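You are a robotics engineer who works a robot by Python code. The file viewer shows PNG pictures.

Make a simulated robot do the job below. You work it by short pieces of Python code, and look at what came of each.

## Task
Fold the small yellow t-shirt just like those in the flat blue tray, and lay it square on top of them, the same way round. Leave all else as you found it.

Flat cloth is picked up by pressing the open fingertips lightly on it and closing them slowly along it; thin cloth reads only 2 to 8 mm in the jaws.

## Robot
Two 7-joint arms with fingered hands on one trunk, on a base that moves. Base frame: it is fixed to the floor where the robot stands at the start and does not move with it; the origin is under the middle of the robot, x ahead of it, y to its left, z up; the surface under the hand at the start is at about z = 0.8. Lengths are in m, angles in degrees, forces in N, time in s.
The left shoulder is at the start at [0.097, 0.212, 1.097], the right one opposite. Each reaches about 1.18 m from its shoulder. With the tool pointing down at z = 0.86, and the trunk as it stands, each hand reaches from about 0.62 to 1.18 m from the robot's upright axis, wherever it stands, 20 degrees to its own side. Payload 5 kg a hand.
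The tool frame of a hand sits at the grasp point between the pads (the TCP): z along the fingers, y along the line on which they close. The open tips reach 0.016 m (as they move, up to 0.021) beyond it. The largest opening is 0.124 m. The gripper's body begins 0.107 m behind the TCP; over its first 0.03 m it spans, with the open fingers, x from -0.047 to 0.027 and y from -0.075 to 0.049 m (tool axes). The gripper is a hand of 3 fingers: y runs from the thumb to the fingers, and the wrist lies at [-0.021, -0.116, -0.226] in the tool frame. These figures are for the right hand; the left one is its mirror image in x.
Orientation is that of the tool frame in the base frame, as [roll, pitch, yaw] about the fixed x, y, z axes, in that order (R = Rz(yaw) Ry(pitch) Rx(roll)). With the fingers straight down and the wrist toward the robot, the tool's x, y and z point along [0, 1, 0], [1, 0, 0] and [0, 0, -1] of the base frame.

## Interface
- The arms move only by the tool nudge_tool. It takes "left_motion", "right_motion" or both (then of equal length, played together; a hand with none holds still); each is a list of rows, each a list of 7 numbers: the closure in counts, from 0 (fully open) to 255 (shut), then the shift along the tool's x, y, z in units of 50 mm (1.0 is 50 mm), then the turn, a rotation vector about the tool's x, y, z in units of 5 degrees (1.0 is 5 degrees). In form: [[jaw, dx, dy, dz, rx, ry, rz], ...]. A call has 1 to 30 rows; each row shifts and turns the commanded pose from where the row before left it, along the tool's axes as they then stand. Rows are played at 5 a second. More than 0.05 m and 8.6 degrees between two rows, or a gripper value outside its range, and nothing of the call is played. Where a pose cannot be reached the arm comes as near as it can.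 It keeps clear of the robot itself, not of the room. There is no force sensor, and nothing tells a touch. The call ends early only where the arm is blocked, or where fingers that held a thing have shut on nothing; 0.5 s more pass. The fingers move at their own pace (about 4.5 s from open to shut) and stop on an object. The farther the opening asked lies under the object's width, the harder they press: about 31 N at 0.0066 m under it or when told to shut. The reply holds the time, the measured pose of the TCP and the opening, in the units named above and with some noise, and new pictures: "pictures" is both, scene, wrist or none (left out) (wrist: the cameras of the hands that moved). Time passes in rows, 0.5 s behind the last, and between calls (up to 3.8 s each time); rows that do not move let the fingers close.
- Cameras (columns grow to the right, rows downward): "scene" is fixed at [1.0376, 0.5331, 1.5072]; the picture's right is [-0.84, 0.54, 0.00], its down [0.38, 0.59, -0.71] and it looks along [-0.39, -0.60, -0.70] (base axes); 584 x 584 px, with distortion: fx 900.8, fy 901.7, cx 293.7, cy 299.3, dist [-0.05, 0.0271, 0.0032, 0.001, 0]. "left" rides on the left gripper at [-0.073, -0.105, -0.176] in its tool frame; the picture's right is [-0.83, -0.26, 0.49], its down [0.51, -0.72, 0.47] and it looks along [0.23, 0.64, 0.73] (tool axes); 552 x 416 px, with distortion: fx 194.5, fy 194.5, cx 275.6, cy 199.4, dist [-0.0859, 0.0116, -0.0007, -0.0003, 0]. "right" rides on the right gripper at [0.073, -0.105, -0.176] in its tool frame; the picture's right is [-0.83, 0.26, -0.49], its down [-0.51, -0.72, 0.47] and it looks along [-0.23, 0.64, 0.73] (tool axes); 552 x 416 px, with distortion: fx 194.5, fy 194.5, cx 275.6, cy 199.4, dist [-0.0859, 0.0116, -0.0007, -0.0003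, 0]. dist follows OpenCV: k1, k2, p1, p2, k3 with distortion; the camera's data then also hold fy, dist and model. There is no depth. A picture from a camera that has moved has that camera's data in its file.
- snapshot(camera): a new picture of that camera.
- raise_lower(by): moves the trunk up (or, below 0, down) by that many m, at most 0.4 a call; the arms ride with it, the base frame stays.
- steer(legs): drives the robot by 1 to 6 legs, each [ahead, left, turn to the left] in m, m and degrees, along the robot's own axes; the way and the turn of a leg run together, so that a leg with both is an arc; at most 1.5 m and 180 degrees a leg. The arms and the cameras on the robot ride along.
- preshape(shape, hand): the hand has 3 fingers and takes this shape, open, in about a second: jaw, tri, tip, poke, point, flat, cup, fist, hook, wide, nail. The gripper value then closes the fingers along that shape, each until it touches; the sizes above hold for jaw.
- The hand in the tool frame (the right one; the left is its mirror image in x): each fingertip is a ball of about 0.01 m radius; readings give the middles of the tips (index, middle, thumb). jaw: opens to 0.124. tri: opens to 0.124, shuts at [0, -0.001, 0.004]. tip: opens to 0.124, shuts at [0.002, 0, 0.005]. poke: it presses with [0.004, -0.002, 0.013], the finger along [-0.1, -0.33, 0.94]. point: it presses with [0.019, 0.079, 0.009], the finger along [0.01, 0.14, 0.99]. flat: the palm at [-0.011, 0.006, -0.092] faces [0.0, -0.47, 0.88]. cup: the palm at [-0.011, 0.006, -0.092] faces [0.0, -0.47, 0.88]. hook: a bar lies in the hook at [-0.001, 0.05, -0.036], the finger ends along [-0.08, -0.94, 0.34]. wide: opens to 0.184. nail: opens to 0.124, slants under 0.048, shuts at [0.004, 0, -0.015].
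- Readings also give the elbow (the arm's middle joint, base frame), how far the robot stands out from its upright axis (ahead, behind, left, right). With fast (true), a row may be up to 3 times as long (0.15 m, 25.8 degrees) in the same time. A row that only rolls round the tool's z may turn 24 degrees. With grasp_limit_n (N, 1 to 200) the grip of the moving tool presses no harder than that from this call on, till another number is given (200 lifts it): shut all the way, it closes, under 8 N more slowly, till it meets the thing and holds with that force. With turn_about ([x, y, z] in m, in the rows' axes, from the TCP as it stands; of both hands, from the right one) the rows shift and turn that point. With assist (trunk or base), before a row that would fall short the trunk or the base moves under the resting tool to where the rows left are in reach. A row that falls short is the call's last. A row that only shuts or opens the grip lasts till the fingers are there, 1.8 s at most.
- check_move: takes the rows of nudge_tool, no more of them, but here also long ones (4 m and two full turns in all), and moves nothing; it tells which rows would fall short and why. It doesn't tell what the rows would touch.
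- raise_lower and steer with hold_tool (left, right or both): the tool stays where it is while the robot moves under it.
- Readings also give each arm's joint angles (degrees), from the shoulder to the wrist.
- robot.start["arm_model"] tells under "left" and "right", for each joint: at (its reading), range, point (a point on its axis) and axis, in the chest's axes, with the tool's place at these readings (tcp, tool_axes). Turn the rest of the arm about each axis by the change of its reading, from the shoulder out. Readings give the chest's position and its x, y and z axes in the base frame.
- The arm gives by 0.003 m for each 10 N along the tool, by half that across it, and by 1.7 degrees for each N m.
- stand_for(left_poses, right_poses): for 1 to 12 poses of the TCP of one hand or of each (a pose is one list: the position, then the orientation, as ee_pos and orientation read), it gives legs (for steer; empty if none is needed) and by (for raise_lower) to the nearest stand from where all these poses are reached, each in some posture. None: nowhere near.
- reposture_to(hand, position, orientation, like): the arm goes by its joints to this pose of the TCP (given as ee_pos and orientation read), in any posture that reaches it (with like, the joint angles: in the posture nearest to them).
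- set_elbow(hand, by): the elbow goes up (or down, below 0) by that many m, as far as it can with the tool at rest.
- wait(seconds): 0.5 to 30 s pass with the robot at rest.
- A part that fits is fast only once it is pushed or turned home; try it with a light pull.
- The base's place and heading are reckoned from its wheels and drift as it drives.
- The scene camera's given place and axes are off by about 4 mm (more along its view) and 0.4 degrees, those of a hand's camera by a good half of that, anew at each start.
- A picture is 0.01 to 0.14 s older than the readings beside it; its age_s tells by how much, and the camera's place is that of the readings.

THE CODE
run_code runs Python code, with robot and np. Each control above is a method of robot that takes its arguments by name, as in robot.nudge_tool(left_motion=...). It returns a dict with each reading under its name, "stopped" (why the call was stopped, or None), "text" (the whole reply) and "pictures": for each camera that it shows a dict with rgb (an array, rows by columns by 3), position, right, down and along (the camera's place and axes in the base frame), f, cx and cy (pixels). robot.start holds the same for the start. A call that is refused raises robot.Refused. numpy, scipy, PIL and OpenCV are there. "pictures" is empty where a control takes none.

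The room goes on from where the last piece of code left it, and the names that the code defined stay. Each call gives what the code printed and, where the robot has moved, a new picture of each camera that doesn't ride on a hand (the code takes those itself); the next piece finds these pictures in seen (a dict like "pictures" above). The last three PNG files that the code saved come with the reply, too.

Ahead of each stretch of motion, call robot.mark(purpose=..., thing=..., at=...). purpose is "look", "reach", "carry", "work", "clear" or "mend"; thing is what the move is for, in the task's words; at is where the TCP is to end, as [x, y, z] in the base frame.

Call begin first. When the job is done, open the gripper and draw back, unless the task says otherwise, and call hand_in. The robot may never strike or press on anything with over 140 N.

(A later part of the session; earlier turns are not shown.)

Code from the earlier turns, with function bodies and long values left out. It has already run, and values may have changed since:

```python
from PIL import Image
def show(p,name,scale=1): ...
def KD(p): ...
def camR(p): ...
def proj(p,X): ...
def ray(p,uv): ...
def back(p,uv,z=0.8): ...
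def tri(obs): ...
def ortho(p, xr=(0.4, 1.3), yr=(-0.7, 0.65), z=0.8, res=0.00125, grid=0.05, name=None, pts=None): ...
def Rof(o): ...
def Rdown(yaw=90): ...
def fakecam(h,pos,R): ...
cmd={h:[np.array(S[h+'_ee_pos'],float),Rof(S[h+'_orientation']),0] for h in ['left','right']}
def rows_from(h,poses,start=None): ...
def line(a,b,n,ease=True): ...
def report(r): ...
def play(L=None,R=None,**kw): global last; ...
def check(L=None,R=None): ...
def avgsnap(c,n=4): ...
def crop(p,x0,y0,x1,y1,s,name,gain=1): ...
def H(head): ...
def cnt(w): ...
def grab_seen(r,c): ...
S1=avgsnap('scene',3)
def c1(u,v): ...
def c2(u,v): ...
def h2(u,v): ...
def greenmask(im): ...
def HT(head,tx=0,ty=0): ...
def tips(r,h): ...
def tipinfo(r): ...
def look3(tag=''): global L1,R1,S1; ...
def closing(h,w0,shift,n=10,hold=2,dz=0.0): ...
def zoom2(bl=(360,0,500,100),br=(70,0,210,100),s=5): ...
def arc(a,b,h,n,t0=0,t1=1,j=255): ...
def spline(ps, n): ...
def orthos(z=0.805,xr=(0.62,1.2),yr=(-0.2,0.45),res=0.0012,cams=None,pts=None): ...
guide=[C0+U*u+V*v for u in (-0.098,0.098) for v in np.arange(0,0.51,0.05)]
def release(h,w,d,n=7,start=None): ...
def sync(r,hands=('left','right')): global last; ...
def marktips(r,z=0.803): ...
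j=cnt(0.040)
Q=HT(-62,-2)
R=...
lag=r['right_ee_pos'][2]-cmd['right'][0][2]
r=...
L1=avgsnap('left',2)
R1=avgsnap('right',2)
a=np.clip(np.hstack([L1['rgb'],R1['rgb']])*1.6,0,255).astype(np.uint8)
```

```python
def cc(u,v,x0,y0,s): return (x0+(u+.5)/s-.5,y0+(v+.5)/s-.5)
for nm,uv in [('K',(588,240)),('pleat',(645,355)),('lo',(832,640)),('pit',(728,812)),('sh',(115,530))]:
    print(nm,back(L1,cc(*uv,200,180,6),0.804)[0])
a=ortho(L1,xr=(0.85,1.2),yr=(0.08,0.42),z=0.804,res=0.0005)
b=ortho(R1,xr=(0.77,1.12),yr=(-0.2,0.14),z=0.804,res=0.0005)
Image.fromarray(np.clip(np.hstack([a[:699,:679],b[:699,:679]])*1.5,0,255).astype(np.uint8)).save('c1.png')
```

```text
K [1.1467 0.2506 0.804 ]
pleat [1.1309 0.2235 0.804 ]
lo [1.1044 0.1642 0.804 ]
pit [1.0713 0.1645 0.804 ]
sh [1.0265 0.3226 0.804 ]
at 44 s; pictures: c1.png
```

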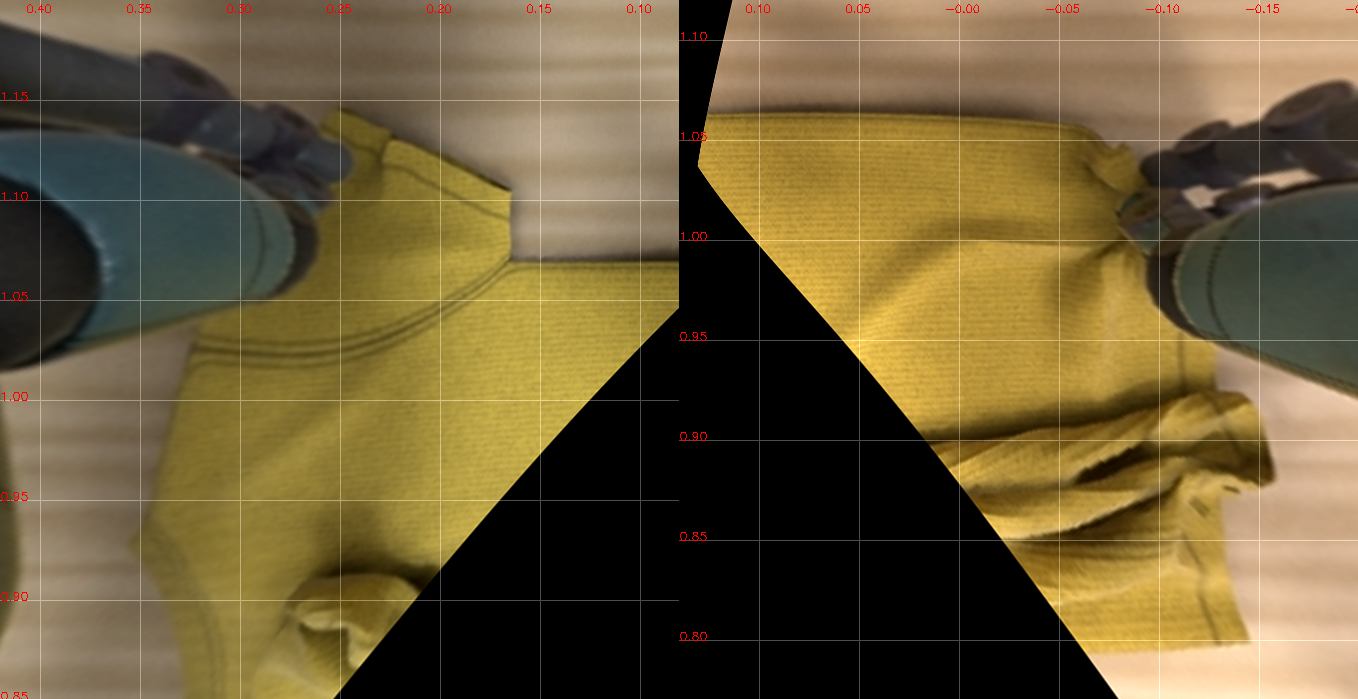

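```python
robot.mark(purpose="mend",thing="pinch the far cuff of the yellow t-shirt again",at=[1.106,0.212,0.815])
j=cnt(0.047); Q=HT(58,-2)
L=line(cmd['left'],[(1.1118,0.2228,0.828),Q,j],7)+[[np.array([1.1118,0.2228,z]),Q,j] for z in (0.825,0.821,0.817,0.8145,0.8138)]
r=play(L=L); tipinfo(r)
lag=r['left_ee_pos'][2]-cmd['left'][0][2]; print(lag,r['left_width'])
if 0.002<lag<0.0065 and r['left_width']>0.04:
    r=play(L=closing('left',0.047,-0.014,n=11,dz=0.0)); tipinfo(r)
L1=avgsnap('left',2); crop(L1,200,180,380,350,6,'c1.png',2.0)
```

```text
left [1.1129, 0.2228, 0.8184] [178.2, 0.1, 148.0] w 0.0459 err mm [1.1 0.  4.6] J [112.3, 14.1, -63.4, 44.7, 25.7, -91.4, 81.5] elb [0.621, 0.2961, 1.005]
right [1.0214, -0.0796, 0.8378] [179.1, 0.2, 30.2] w 0.0 err mm [ 0.4 -0.6 -0.2] J [121.3, 14.3, -87.1, 63.5, -130.8, 101.4, -75.0] elb [0.628, -0.296, 1.0649]
t 46.5 stopped None chest [0.14, -0.0, 1.1099] base [0.0613, -0.0002, -0.4]
   left tool [[-0.0082, 0.0328, 0.0041], [0.0164, 0.0335, 0.0047], [-0.0007, -0.0339, 0.004]] z [0.8153 0.8147 0.8133]
   right tool [[0.0126, 0.0092, 0.0051], [-0.0152, 0.005, 0.0021], [0.0004, -0.0063, 0.0018]] z [0.8328 0.8358 0.8359]
0.0046000000000000485 0.0459
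left [1.1079, 0.2142, 0.8159] [177.7, 0.2, 148.0] w 0.0062 err mm [3.5 3.3 2.1] J [111.6, 14.4, -63.5, 46.9, 25.1, -92.5, 82.7] elb [0.619, 0.2983, 1.0001]
right [1.0216, -0.0798, 0.8377] [179.1, 0.2, 30.2] w 0.0 err mm [ 0.6 -0.8 -0.3] J [121.4, 14.3, -87.1, 63.5, -130.8, 101.5, -75.0] elb [0.628, -0.296, 1.0649]
t 49.5 stopped None chest [0.1403, -0.0001, 1.1098] base [0.0613, -0.0003, -0.5]
   left tool [[-0.0031, 0.0127, 0.0042], [0.016, 0.0075, 0.0018], [0.0022, -0.0054, 0.0014]] z [0.8122 0.8143 0.8143]
   right tool [[0.0126, 0.0092, 0.0051], [-0.0152, 0.005, 0.0021], [0.0004, -0.0063, 0.0018]] z [0.8327 0.8357 0.8358]
at 49 s; pictures: scene, c1.png
```

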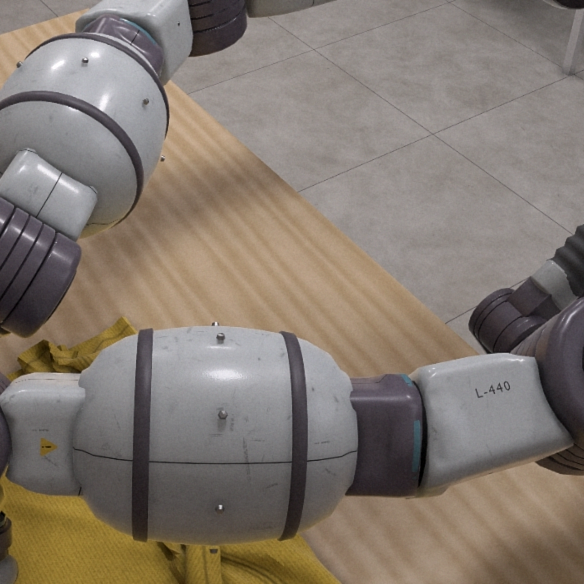

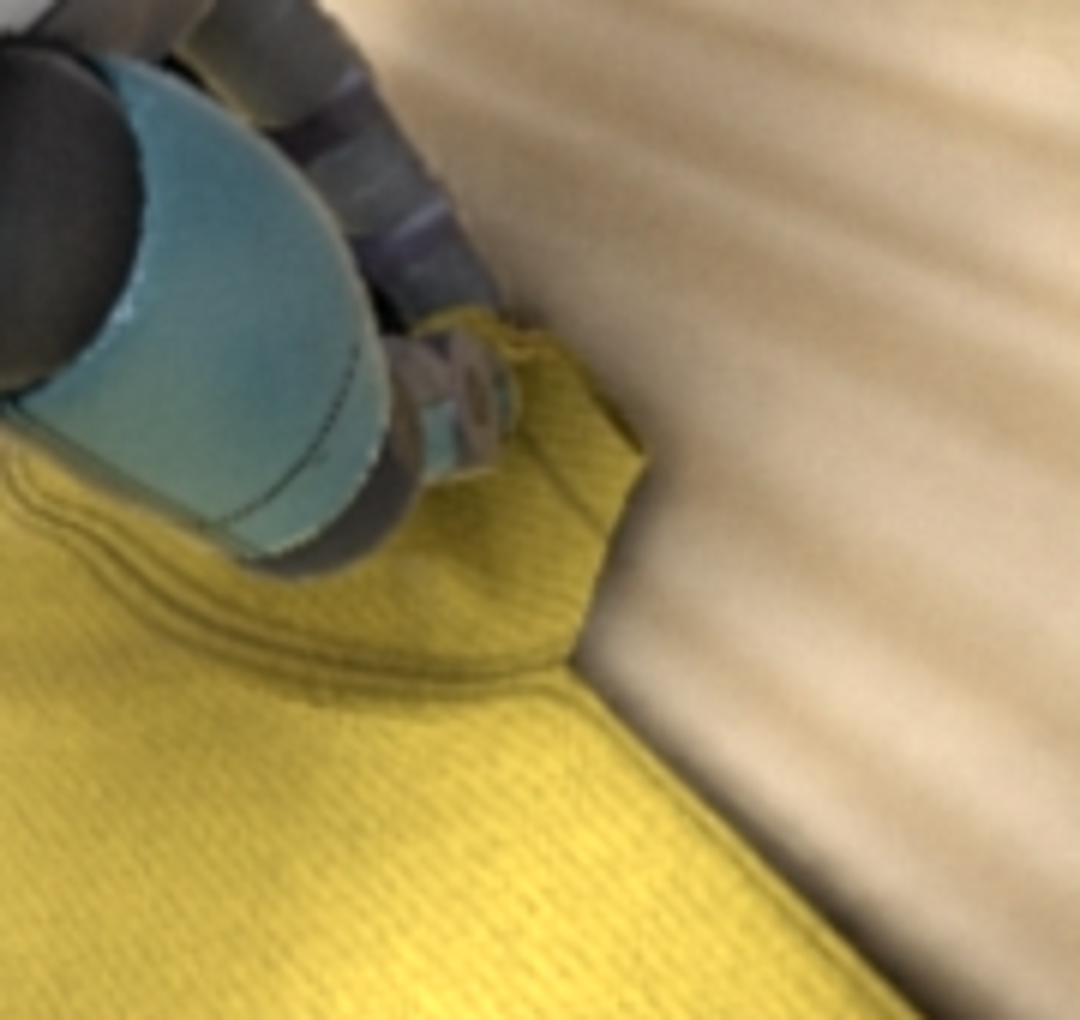

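```python
robot.mark(purpose="work",thing="fold the far side of the yellow t-shirt in",at=[0.835,0.23,0.84])
L=spline([cmd['left'],[(1.085,0.218,0.865),HT(56),255],[(1.035,0.225,0.905),HT(54),255],[(0.975,0.23,0.92),HT(50),255]],11)
R=spline([cmd['right'],[(1.01,-0.082,0.862),HT(-56),255],[(0.99,-0.086,0.882),HT(-50),255],[(0.962,-0.09,0.89),HT(-44),255]],11)
r=play(L=L,R=R); look3()
```

```text
left [0.9777, 0.2336, 0.9186] [-179.8, 0.1, 139.9] w 0.0056 err mm [ 2.7  3.6 -1.4] J [109.6, 31.4, -58.4, 83.9, 33.6, -109.7, 81.6] elb [0.572, 0.434, 0.9979]
right [0.9632, -0.0901, 0.8893] [-180.0, 0.2, 46.1] w 0.0 err mm [ 1.2 -0.1 -0.7] J [123.7, 24.9, -84.9, 83.8, -128.9, 100.9, -82.5] elb [0.6051, -0.3818, 1.0851]
t 52.1 stopped None chest [0.1412, 0.0001, 1.1085] base [0.0613, -0.0002, -0.5]
at 53 s; pictures: scene, l.png, r.png
```

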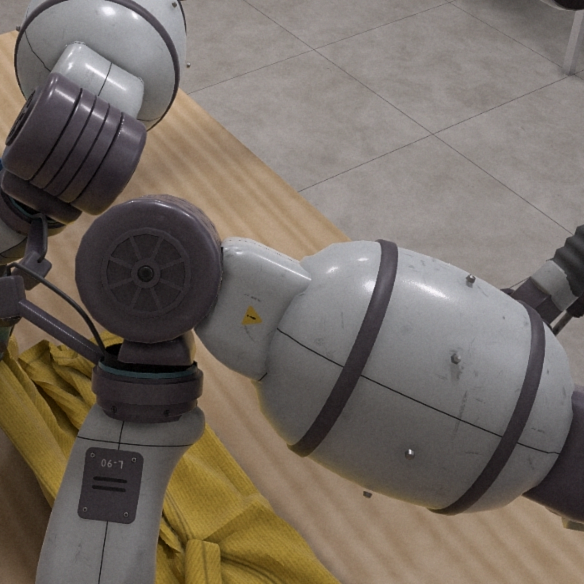

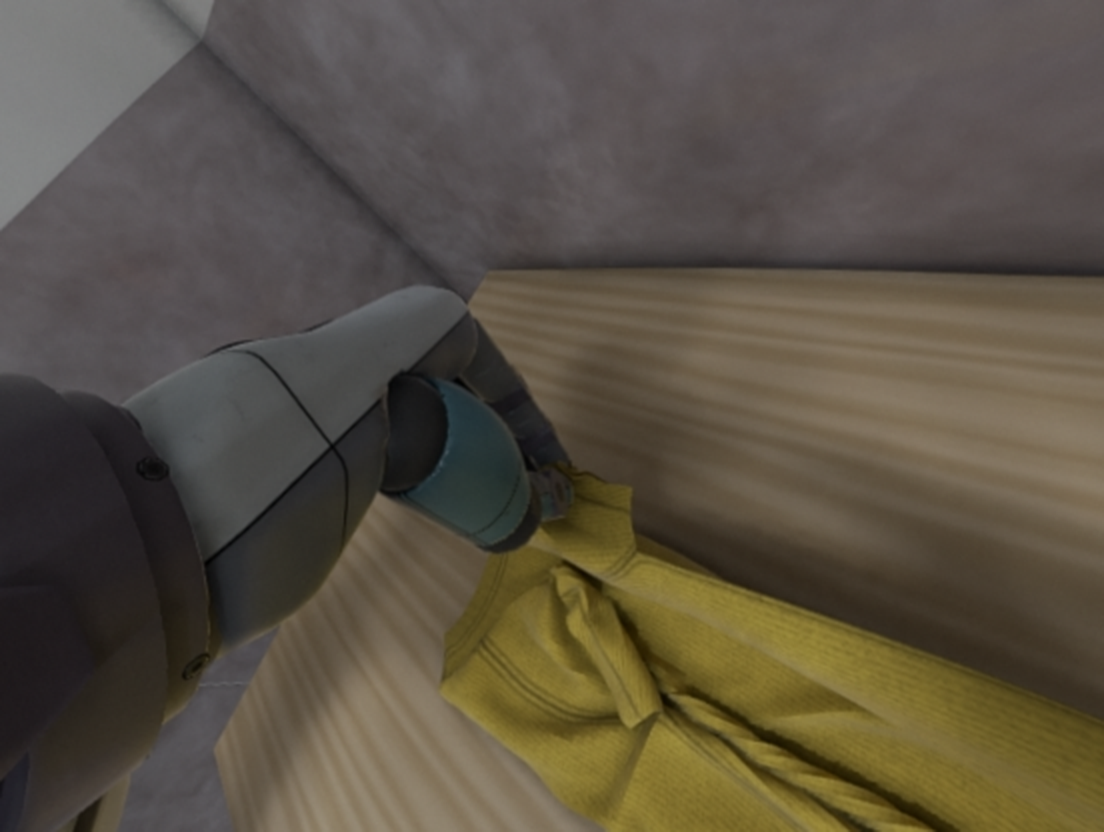

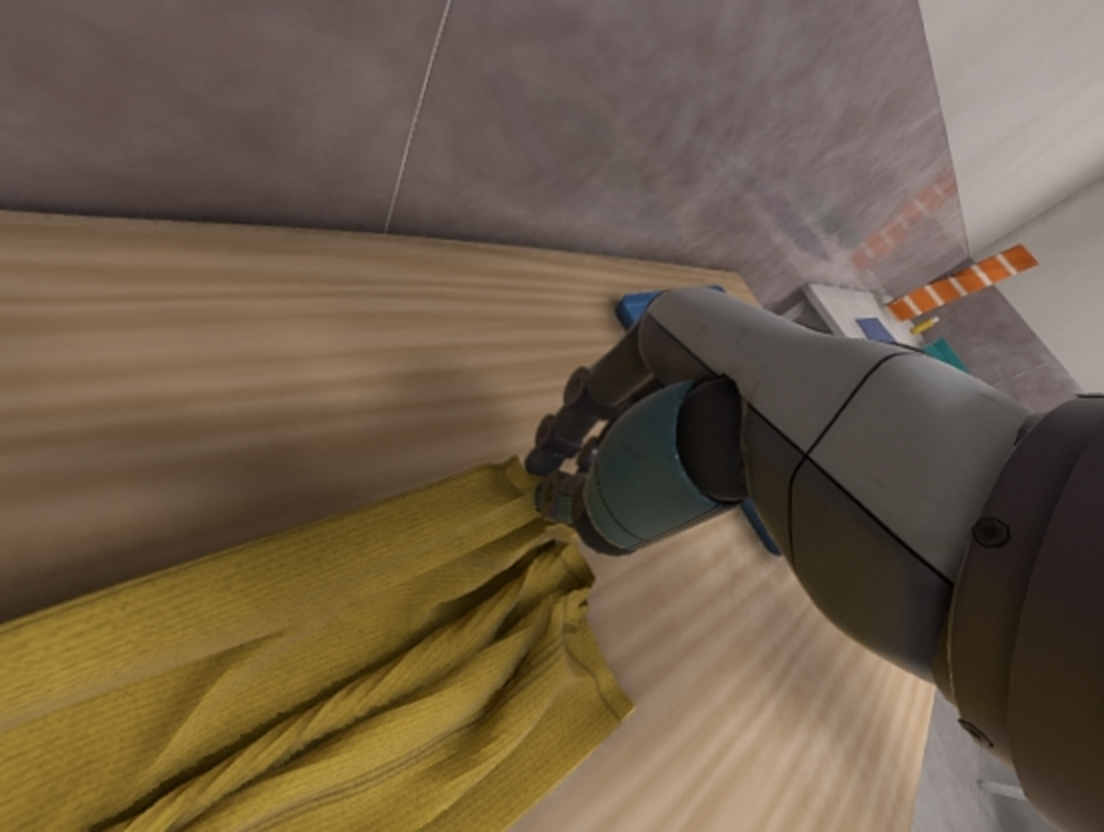

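```python
cmd['left'][0]=cmd['left'][0]+np.array([0.002,0.0035,0])
L=spline([cmd['left'],[(0.91,0.235,0.905),HT(45),255],[(0.855,0.233,0.862),HT(40),255]],10)
R=spline([cmd['right'],[(0.925,-0.094,0.88),HT(-42),255],[(0.895,-0.097,0.852),HT(-40),255]],10)
r=play(L=L,R=R); look3(); orthos(z=0.81,pts=guide)
```

```text
left [0.856, 0.2322, 0.8614] [-179.9, 0.0, 130.1] w 0.0056 err mm [ 1.  -0.8 -0.6] J [99.6, 42.6, -57.2, 108.4, 36.6, -110.0, 84.5] elb [0.5019, 0.513, 0.951]
right [0.8963, -0.097, 0.8509] [-180.0, 0.0, 49.7] w 0.0 err mm [ 1.3  0.  -1.1] J [120.8, 30.9, -86.0, 97.6, -129.9, 101.6, -77.9] elb [0.5838, -0.428, 1.0631]
t 55.5 stopped None chest [0.1414, -0.0001, 1.1081] base [0.0613, -0.0002, -0.4]
at 55 s; pictures: scene, l.png, r.png, c1.png
```

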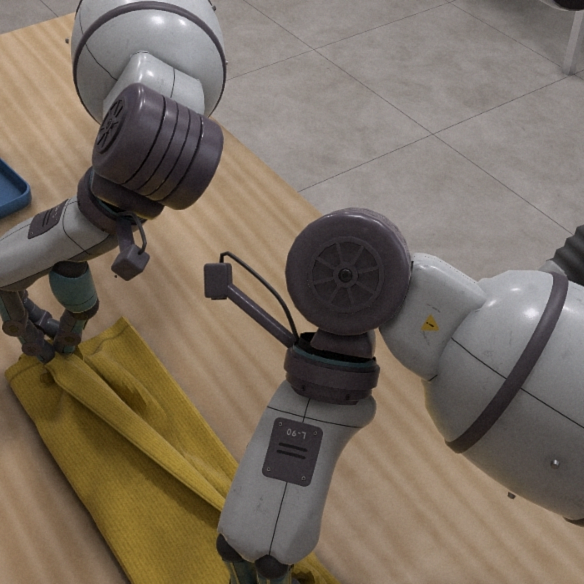

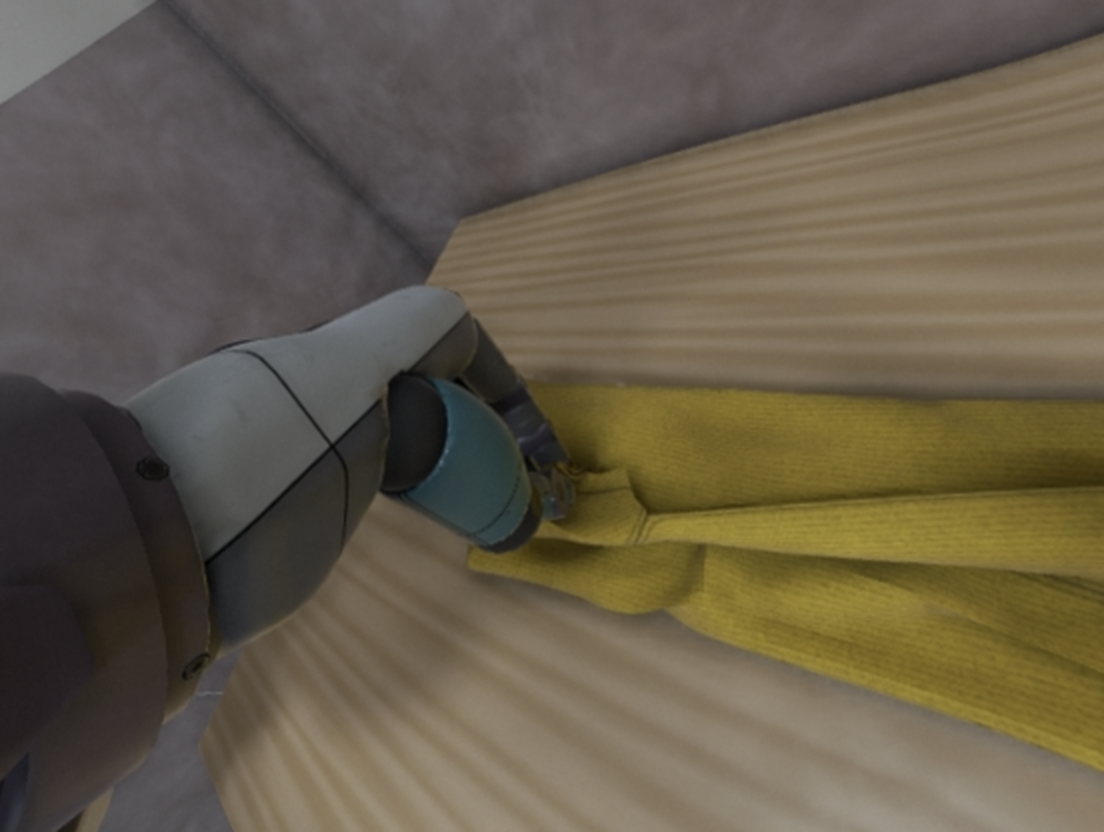

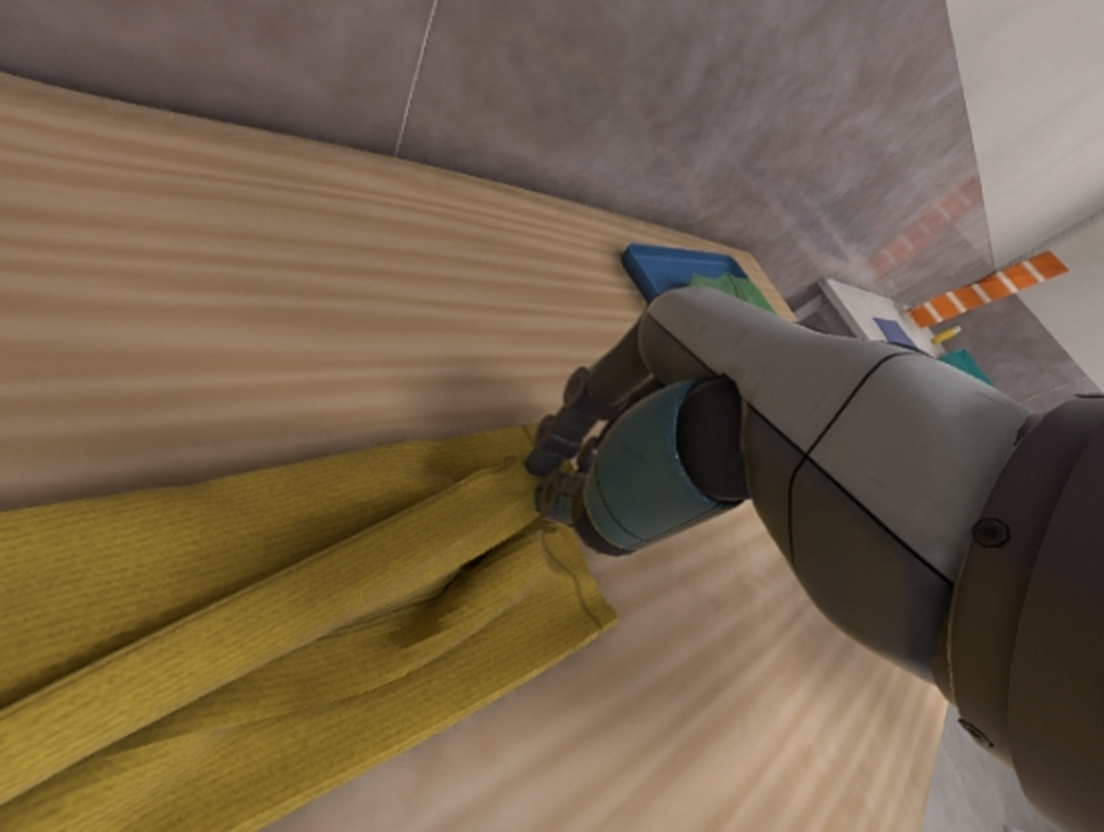

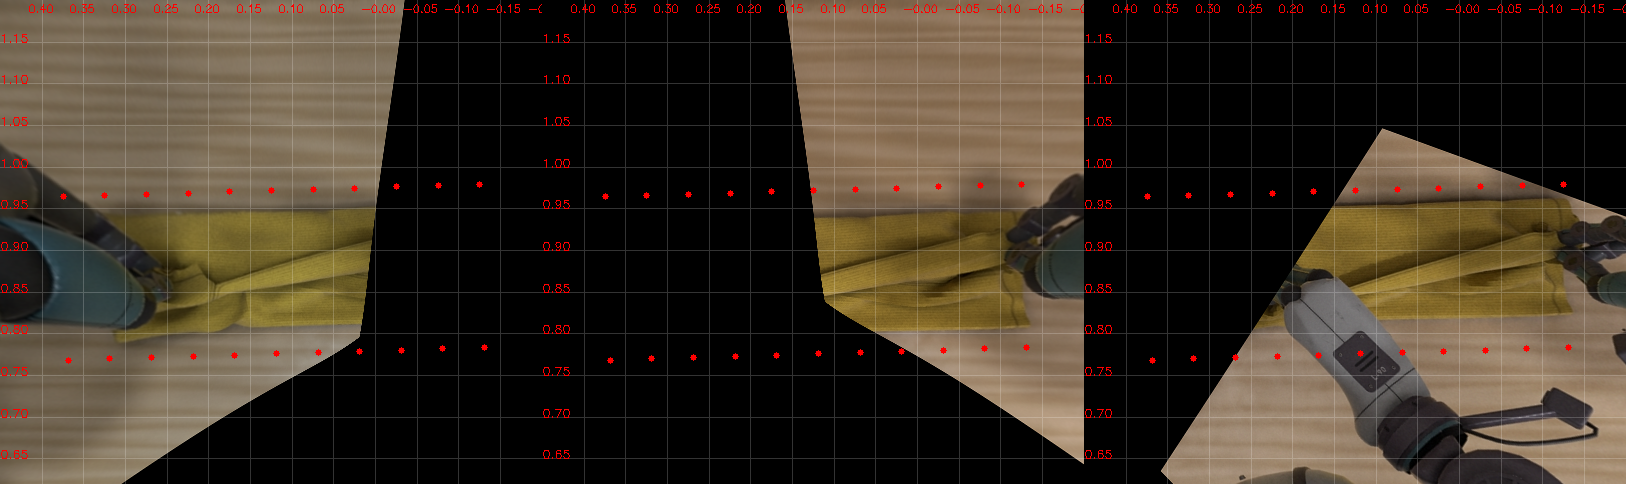

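```python
crop(S1,0,290,350,584,3,'c1.png',1.3)
crop(L1,220,170,552,400,4,'c2.png',1.8)
crop(R1,0,190,330,416,4,'c3.png',1.8)
print(back(S1,[(0,400),(45,505),(5,372),(128,583),(122,317)],0.805))
```

```text
[[ 0.977  -0.1009  0.805 ]
 [ 0.9848  0.038   0.805 ]
 [ 0.9598 -0.1335  0.805 ]
 [ 0.9546  0.1478  0.805 ]
 [ 0.8245 -0.1393  0.805 ]]
at 55 s; pictures: c1.png, c2.png, c3.png
```

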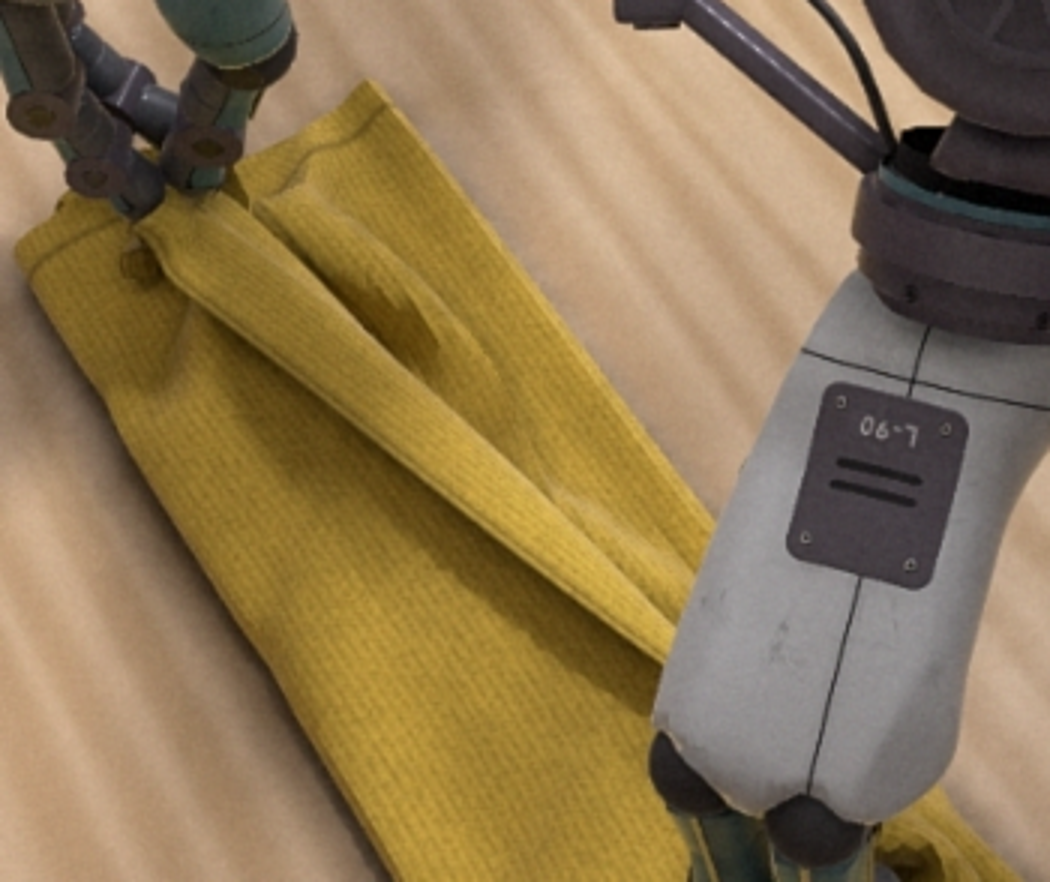

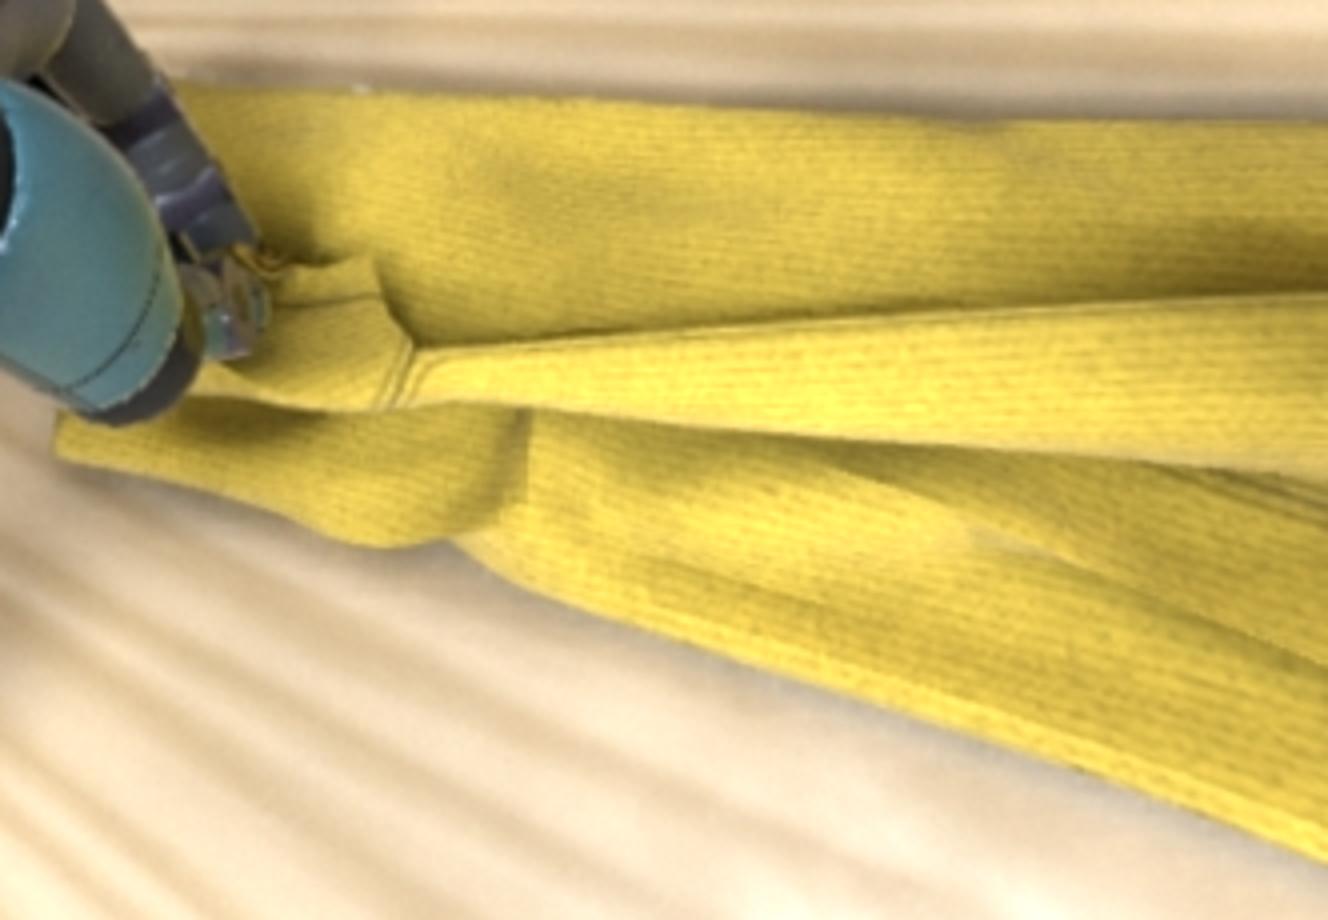

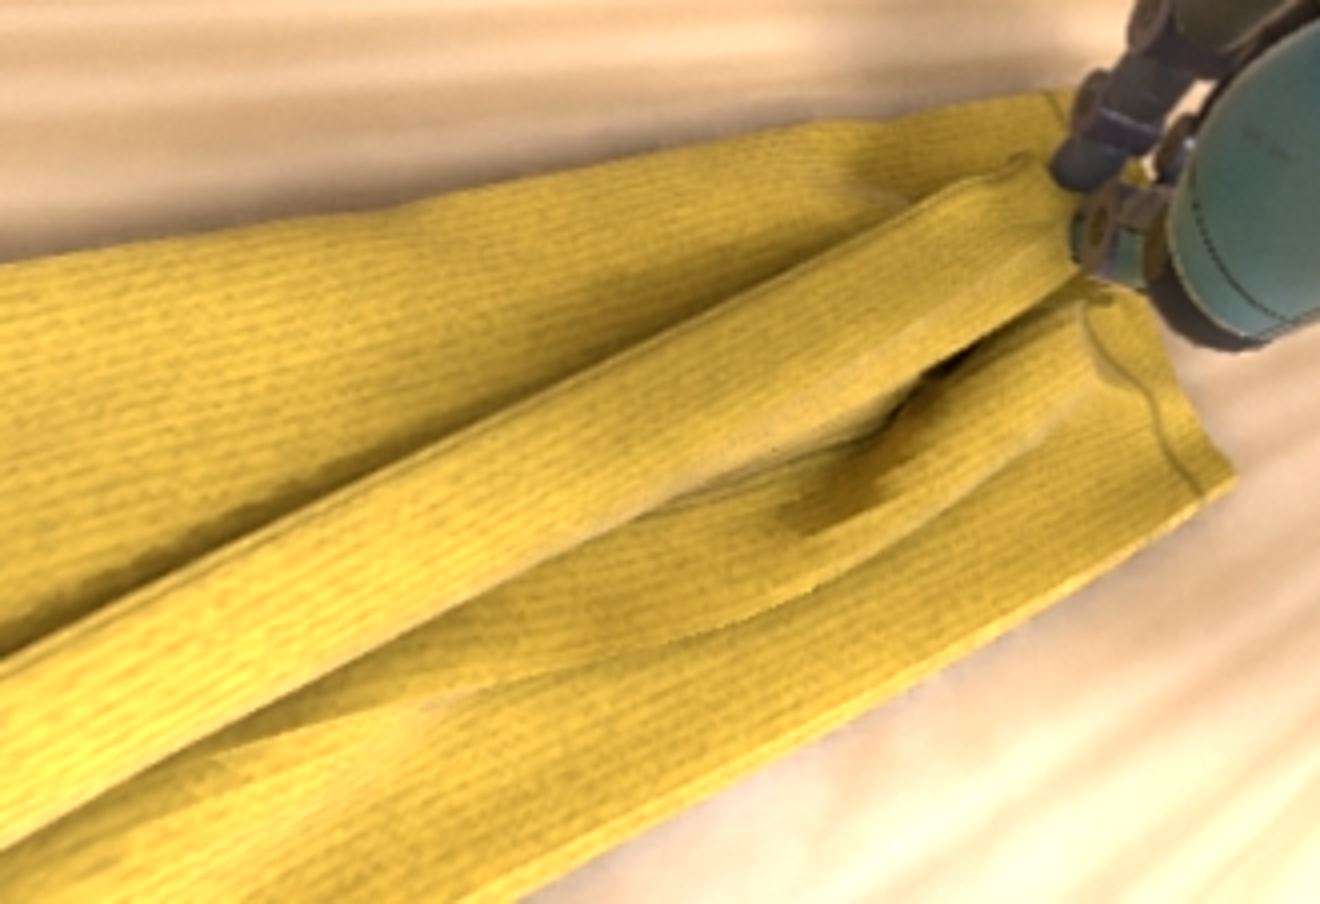

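```python
robot.mark(purpose="mend",thing="lay the far side of the yellow t-shirt out again",at=[1.033,-0.08,0.815])
L=spline([cmd['left'],[(0.905,0.235,0.90),HT(44),255],[(0.975,0.233,0.915),HT(48),255],[(1.05,0.226,0.88),HT(50),255],[(1.10,0.222,0.835),HT(50),255]],18)
R=spline([cmd['right'],[(0.925,-0.094,0.876),HT(-44),255],[(0.962,-0.09,0.884),HT(-52),255],[(1.005,-0.084,0.855),HT(-58),255],[(1.033,-0.08,0.817),HT(-62,-2),255]],18)
r=play(L=L,R=R); look3(); orthos(z=0.805,pts=guide)
```

```text
left [1.101, 0.2226, 0.8343] [179.9, -0.2, 139.8] w 0.0056 err mm [ 1.   0.6 -0.7] J [111.4, 18.4, -61.9, 52.9, 28.5, -91.3, 75.2] elb [0.612, 0.332, 0.9999]
right [1.0338, -0.08, 0.8167] [178.1, -0.1, 27.9] w 0.0 err mm [ 0.8  0.  -0.3] J [121.9, 12.2, -91.2, 59.3, -129.1, 99.0, -72.7] elb [0.6311, -0.2791, 1.0658]
t 59.6 stopped None chest [0.1406, -0.0, 1.1095] base [0.0613, -0.0003, -0.5]
at 60 s; pictures: scene, l.png, r.png, c1.png
```

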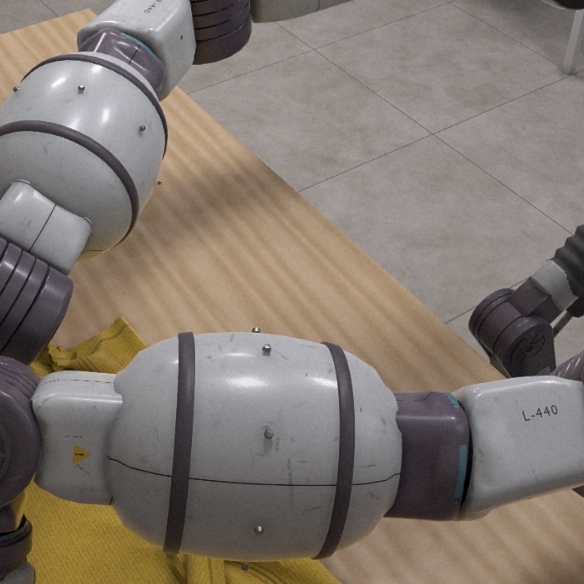

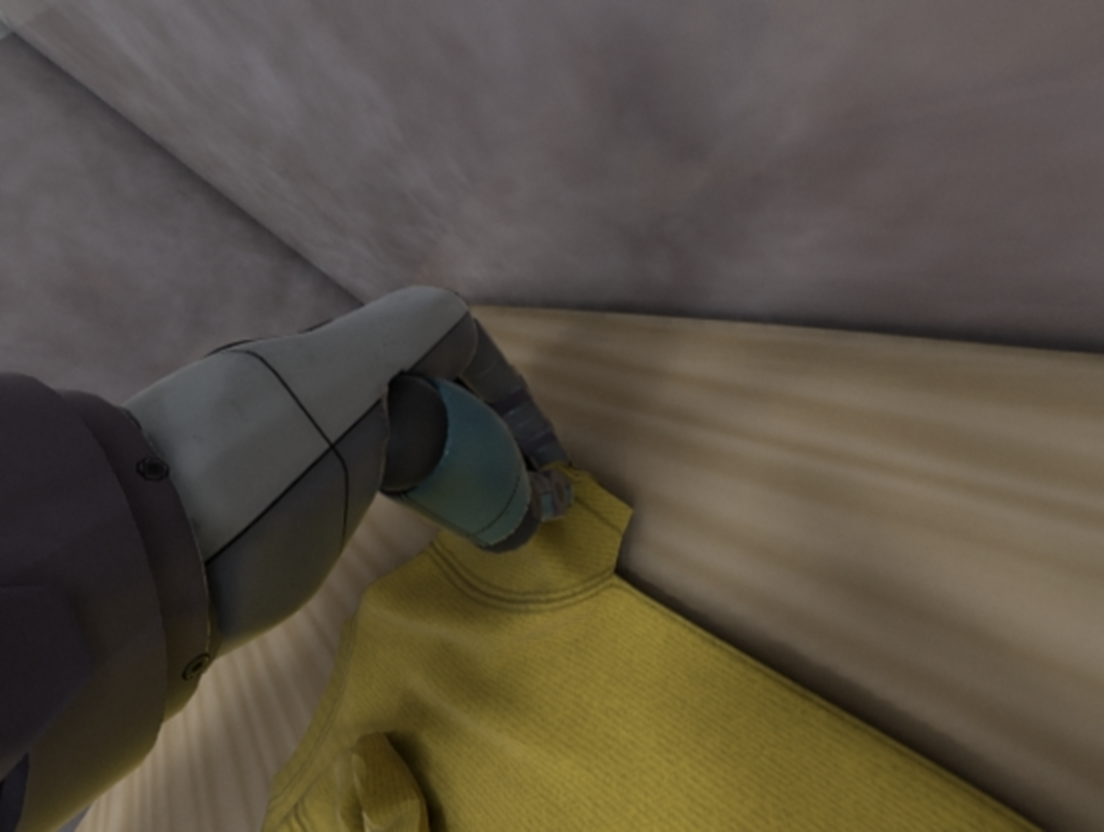

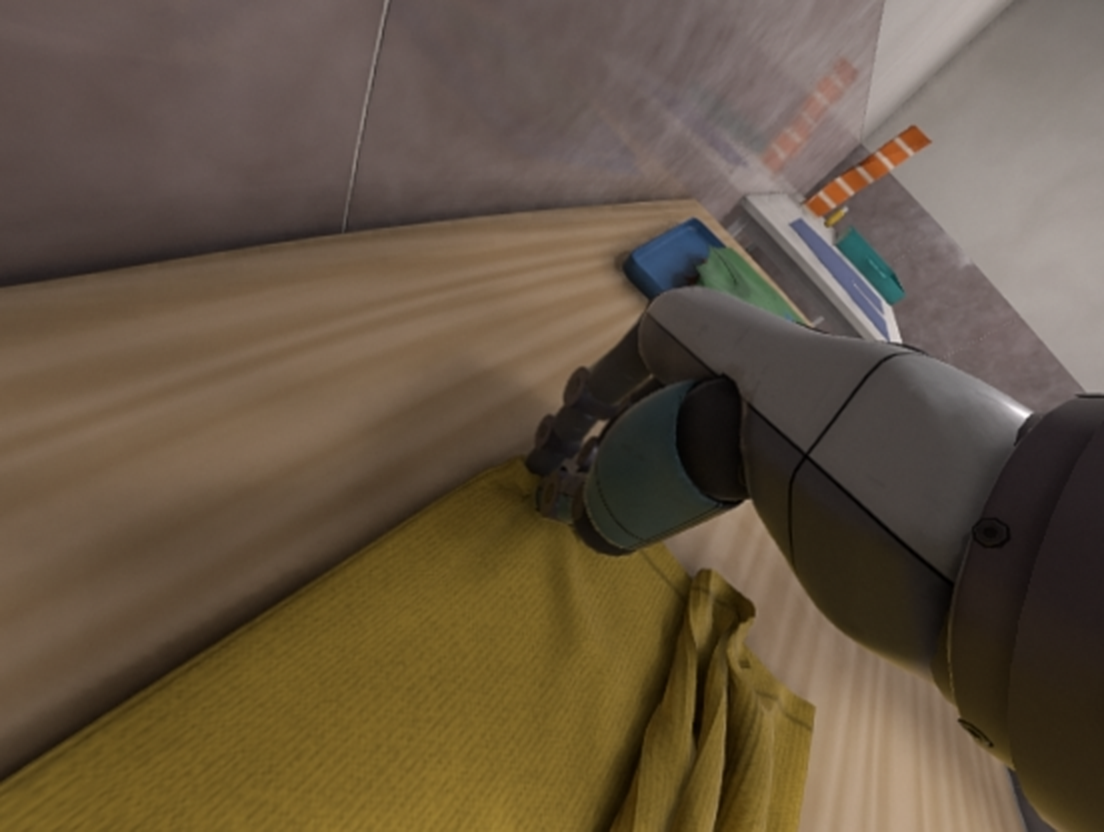

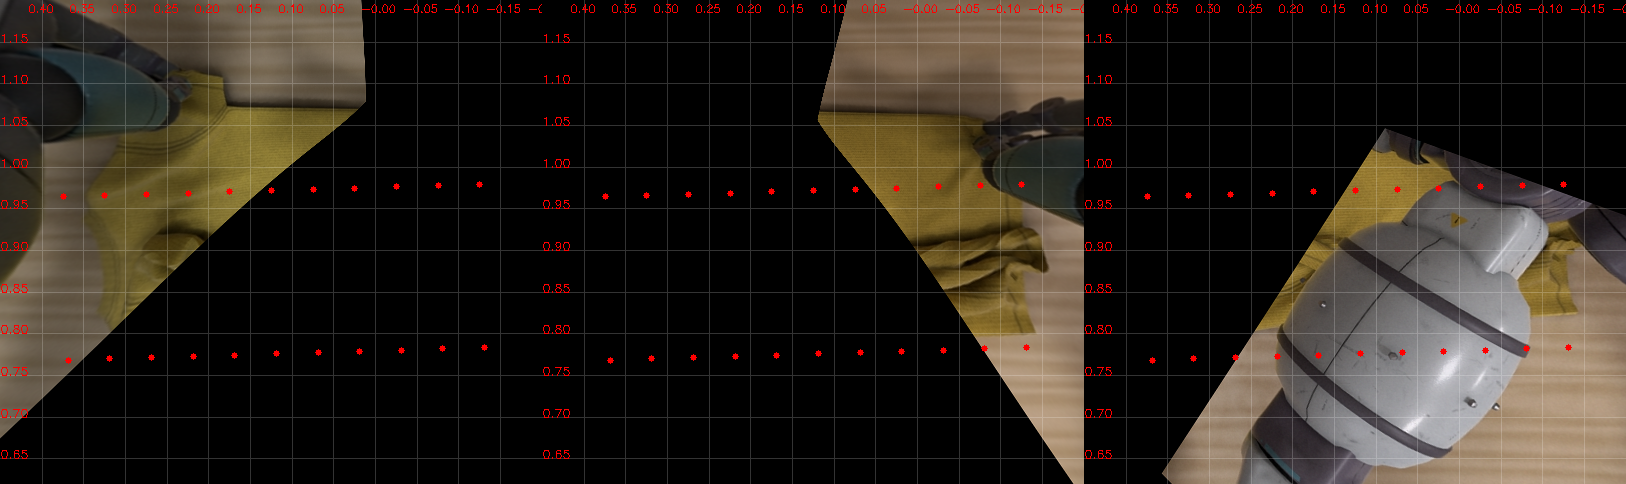

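```python
def opening(h,w,shift,n=8,dz=0.0,start=None):
    p,R,_=start or cmd[h]; y=R.apply([0,1,0]); y[2]=0; y/=np.linalg.norm(y)
    return [[p+y*shift*i/n+np.array([0,0,dz*i/n]),R,cnt(w*i/n)] for i in range(1,n+1)]
cmd0=[np.array([1.033,-0.08,0.8145]),cmd['right'][1],255]
R=[cmd0]+opening('right',0.044,0.019,n=9,start=cmd0)
j=cnt(0.044)
R+=[[R[-1][0]+np.array([0,0,0.002]),R[-1][1],j]]
R+=spline([R[-1],[(1.044,-0.094,0.835),HT(-65,-2),j],[(1.05,-0.085,0.85),HT(-75,-2),j]],5)
r=play(R=R); look3(); crop(R1,150,150,420,400,4,'c2.png',1.9); marktips(r)
```

```text
left [1.1011, 0.2224, 0.8334] [179.9, -0.1, 139.8] w 0.0056 err mm [ 1.1  0.4 -1.6] J [111.3, 18.5, -61.9, 53.0, 28.4, -91.3, 75.3] elb [0.6117, 0.3318, 0.9989]
right [1.0512, -0.0853, 0.8486] [178.1, 0.3, 15.0] w 0.0456 err mm [ 1.2 -0.3 -1.4] J [123.8, 5.6, -90.1, 45.2, -127.1, 104.1, -69.8] elb [0.636, -0.2241, 1.0819]
t 64.1 stopped None chest [0.1411, 0.0001, 1.1095] base [0.0613, -0.0002, -0.5]
at 64 s; pictures: scene, r.png, c2.png, c1.png
```

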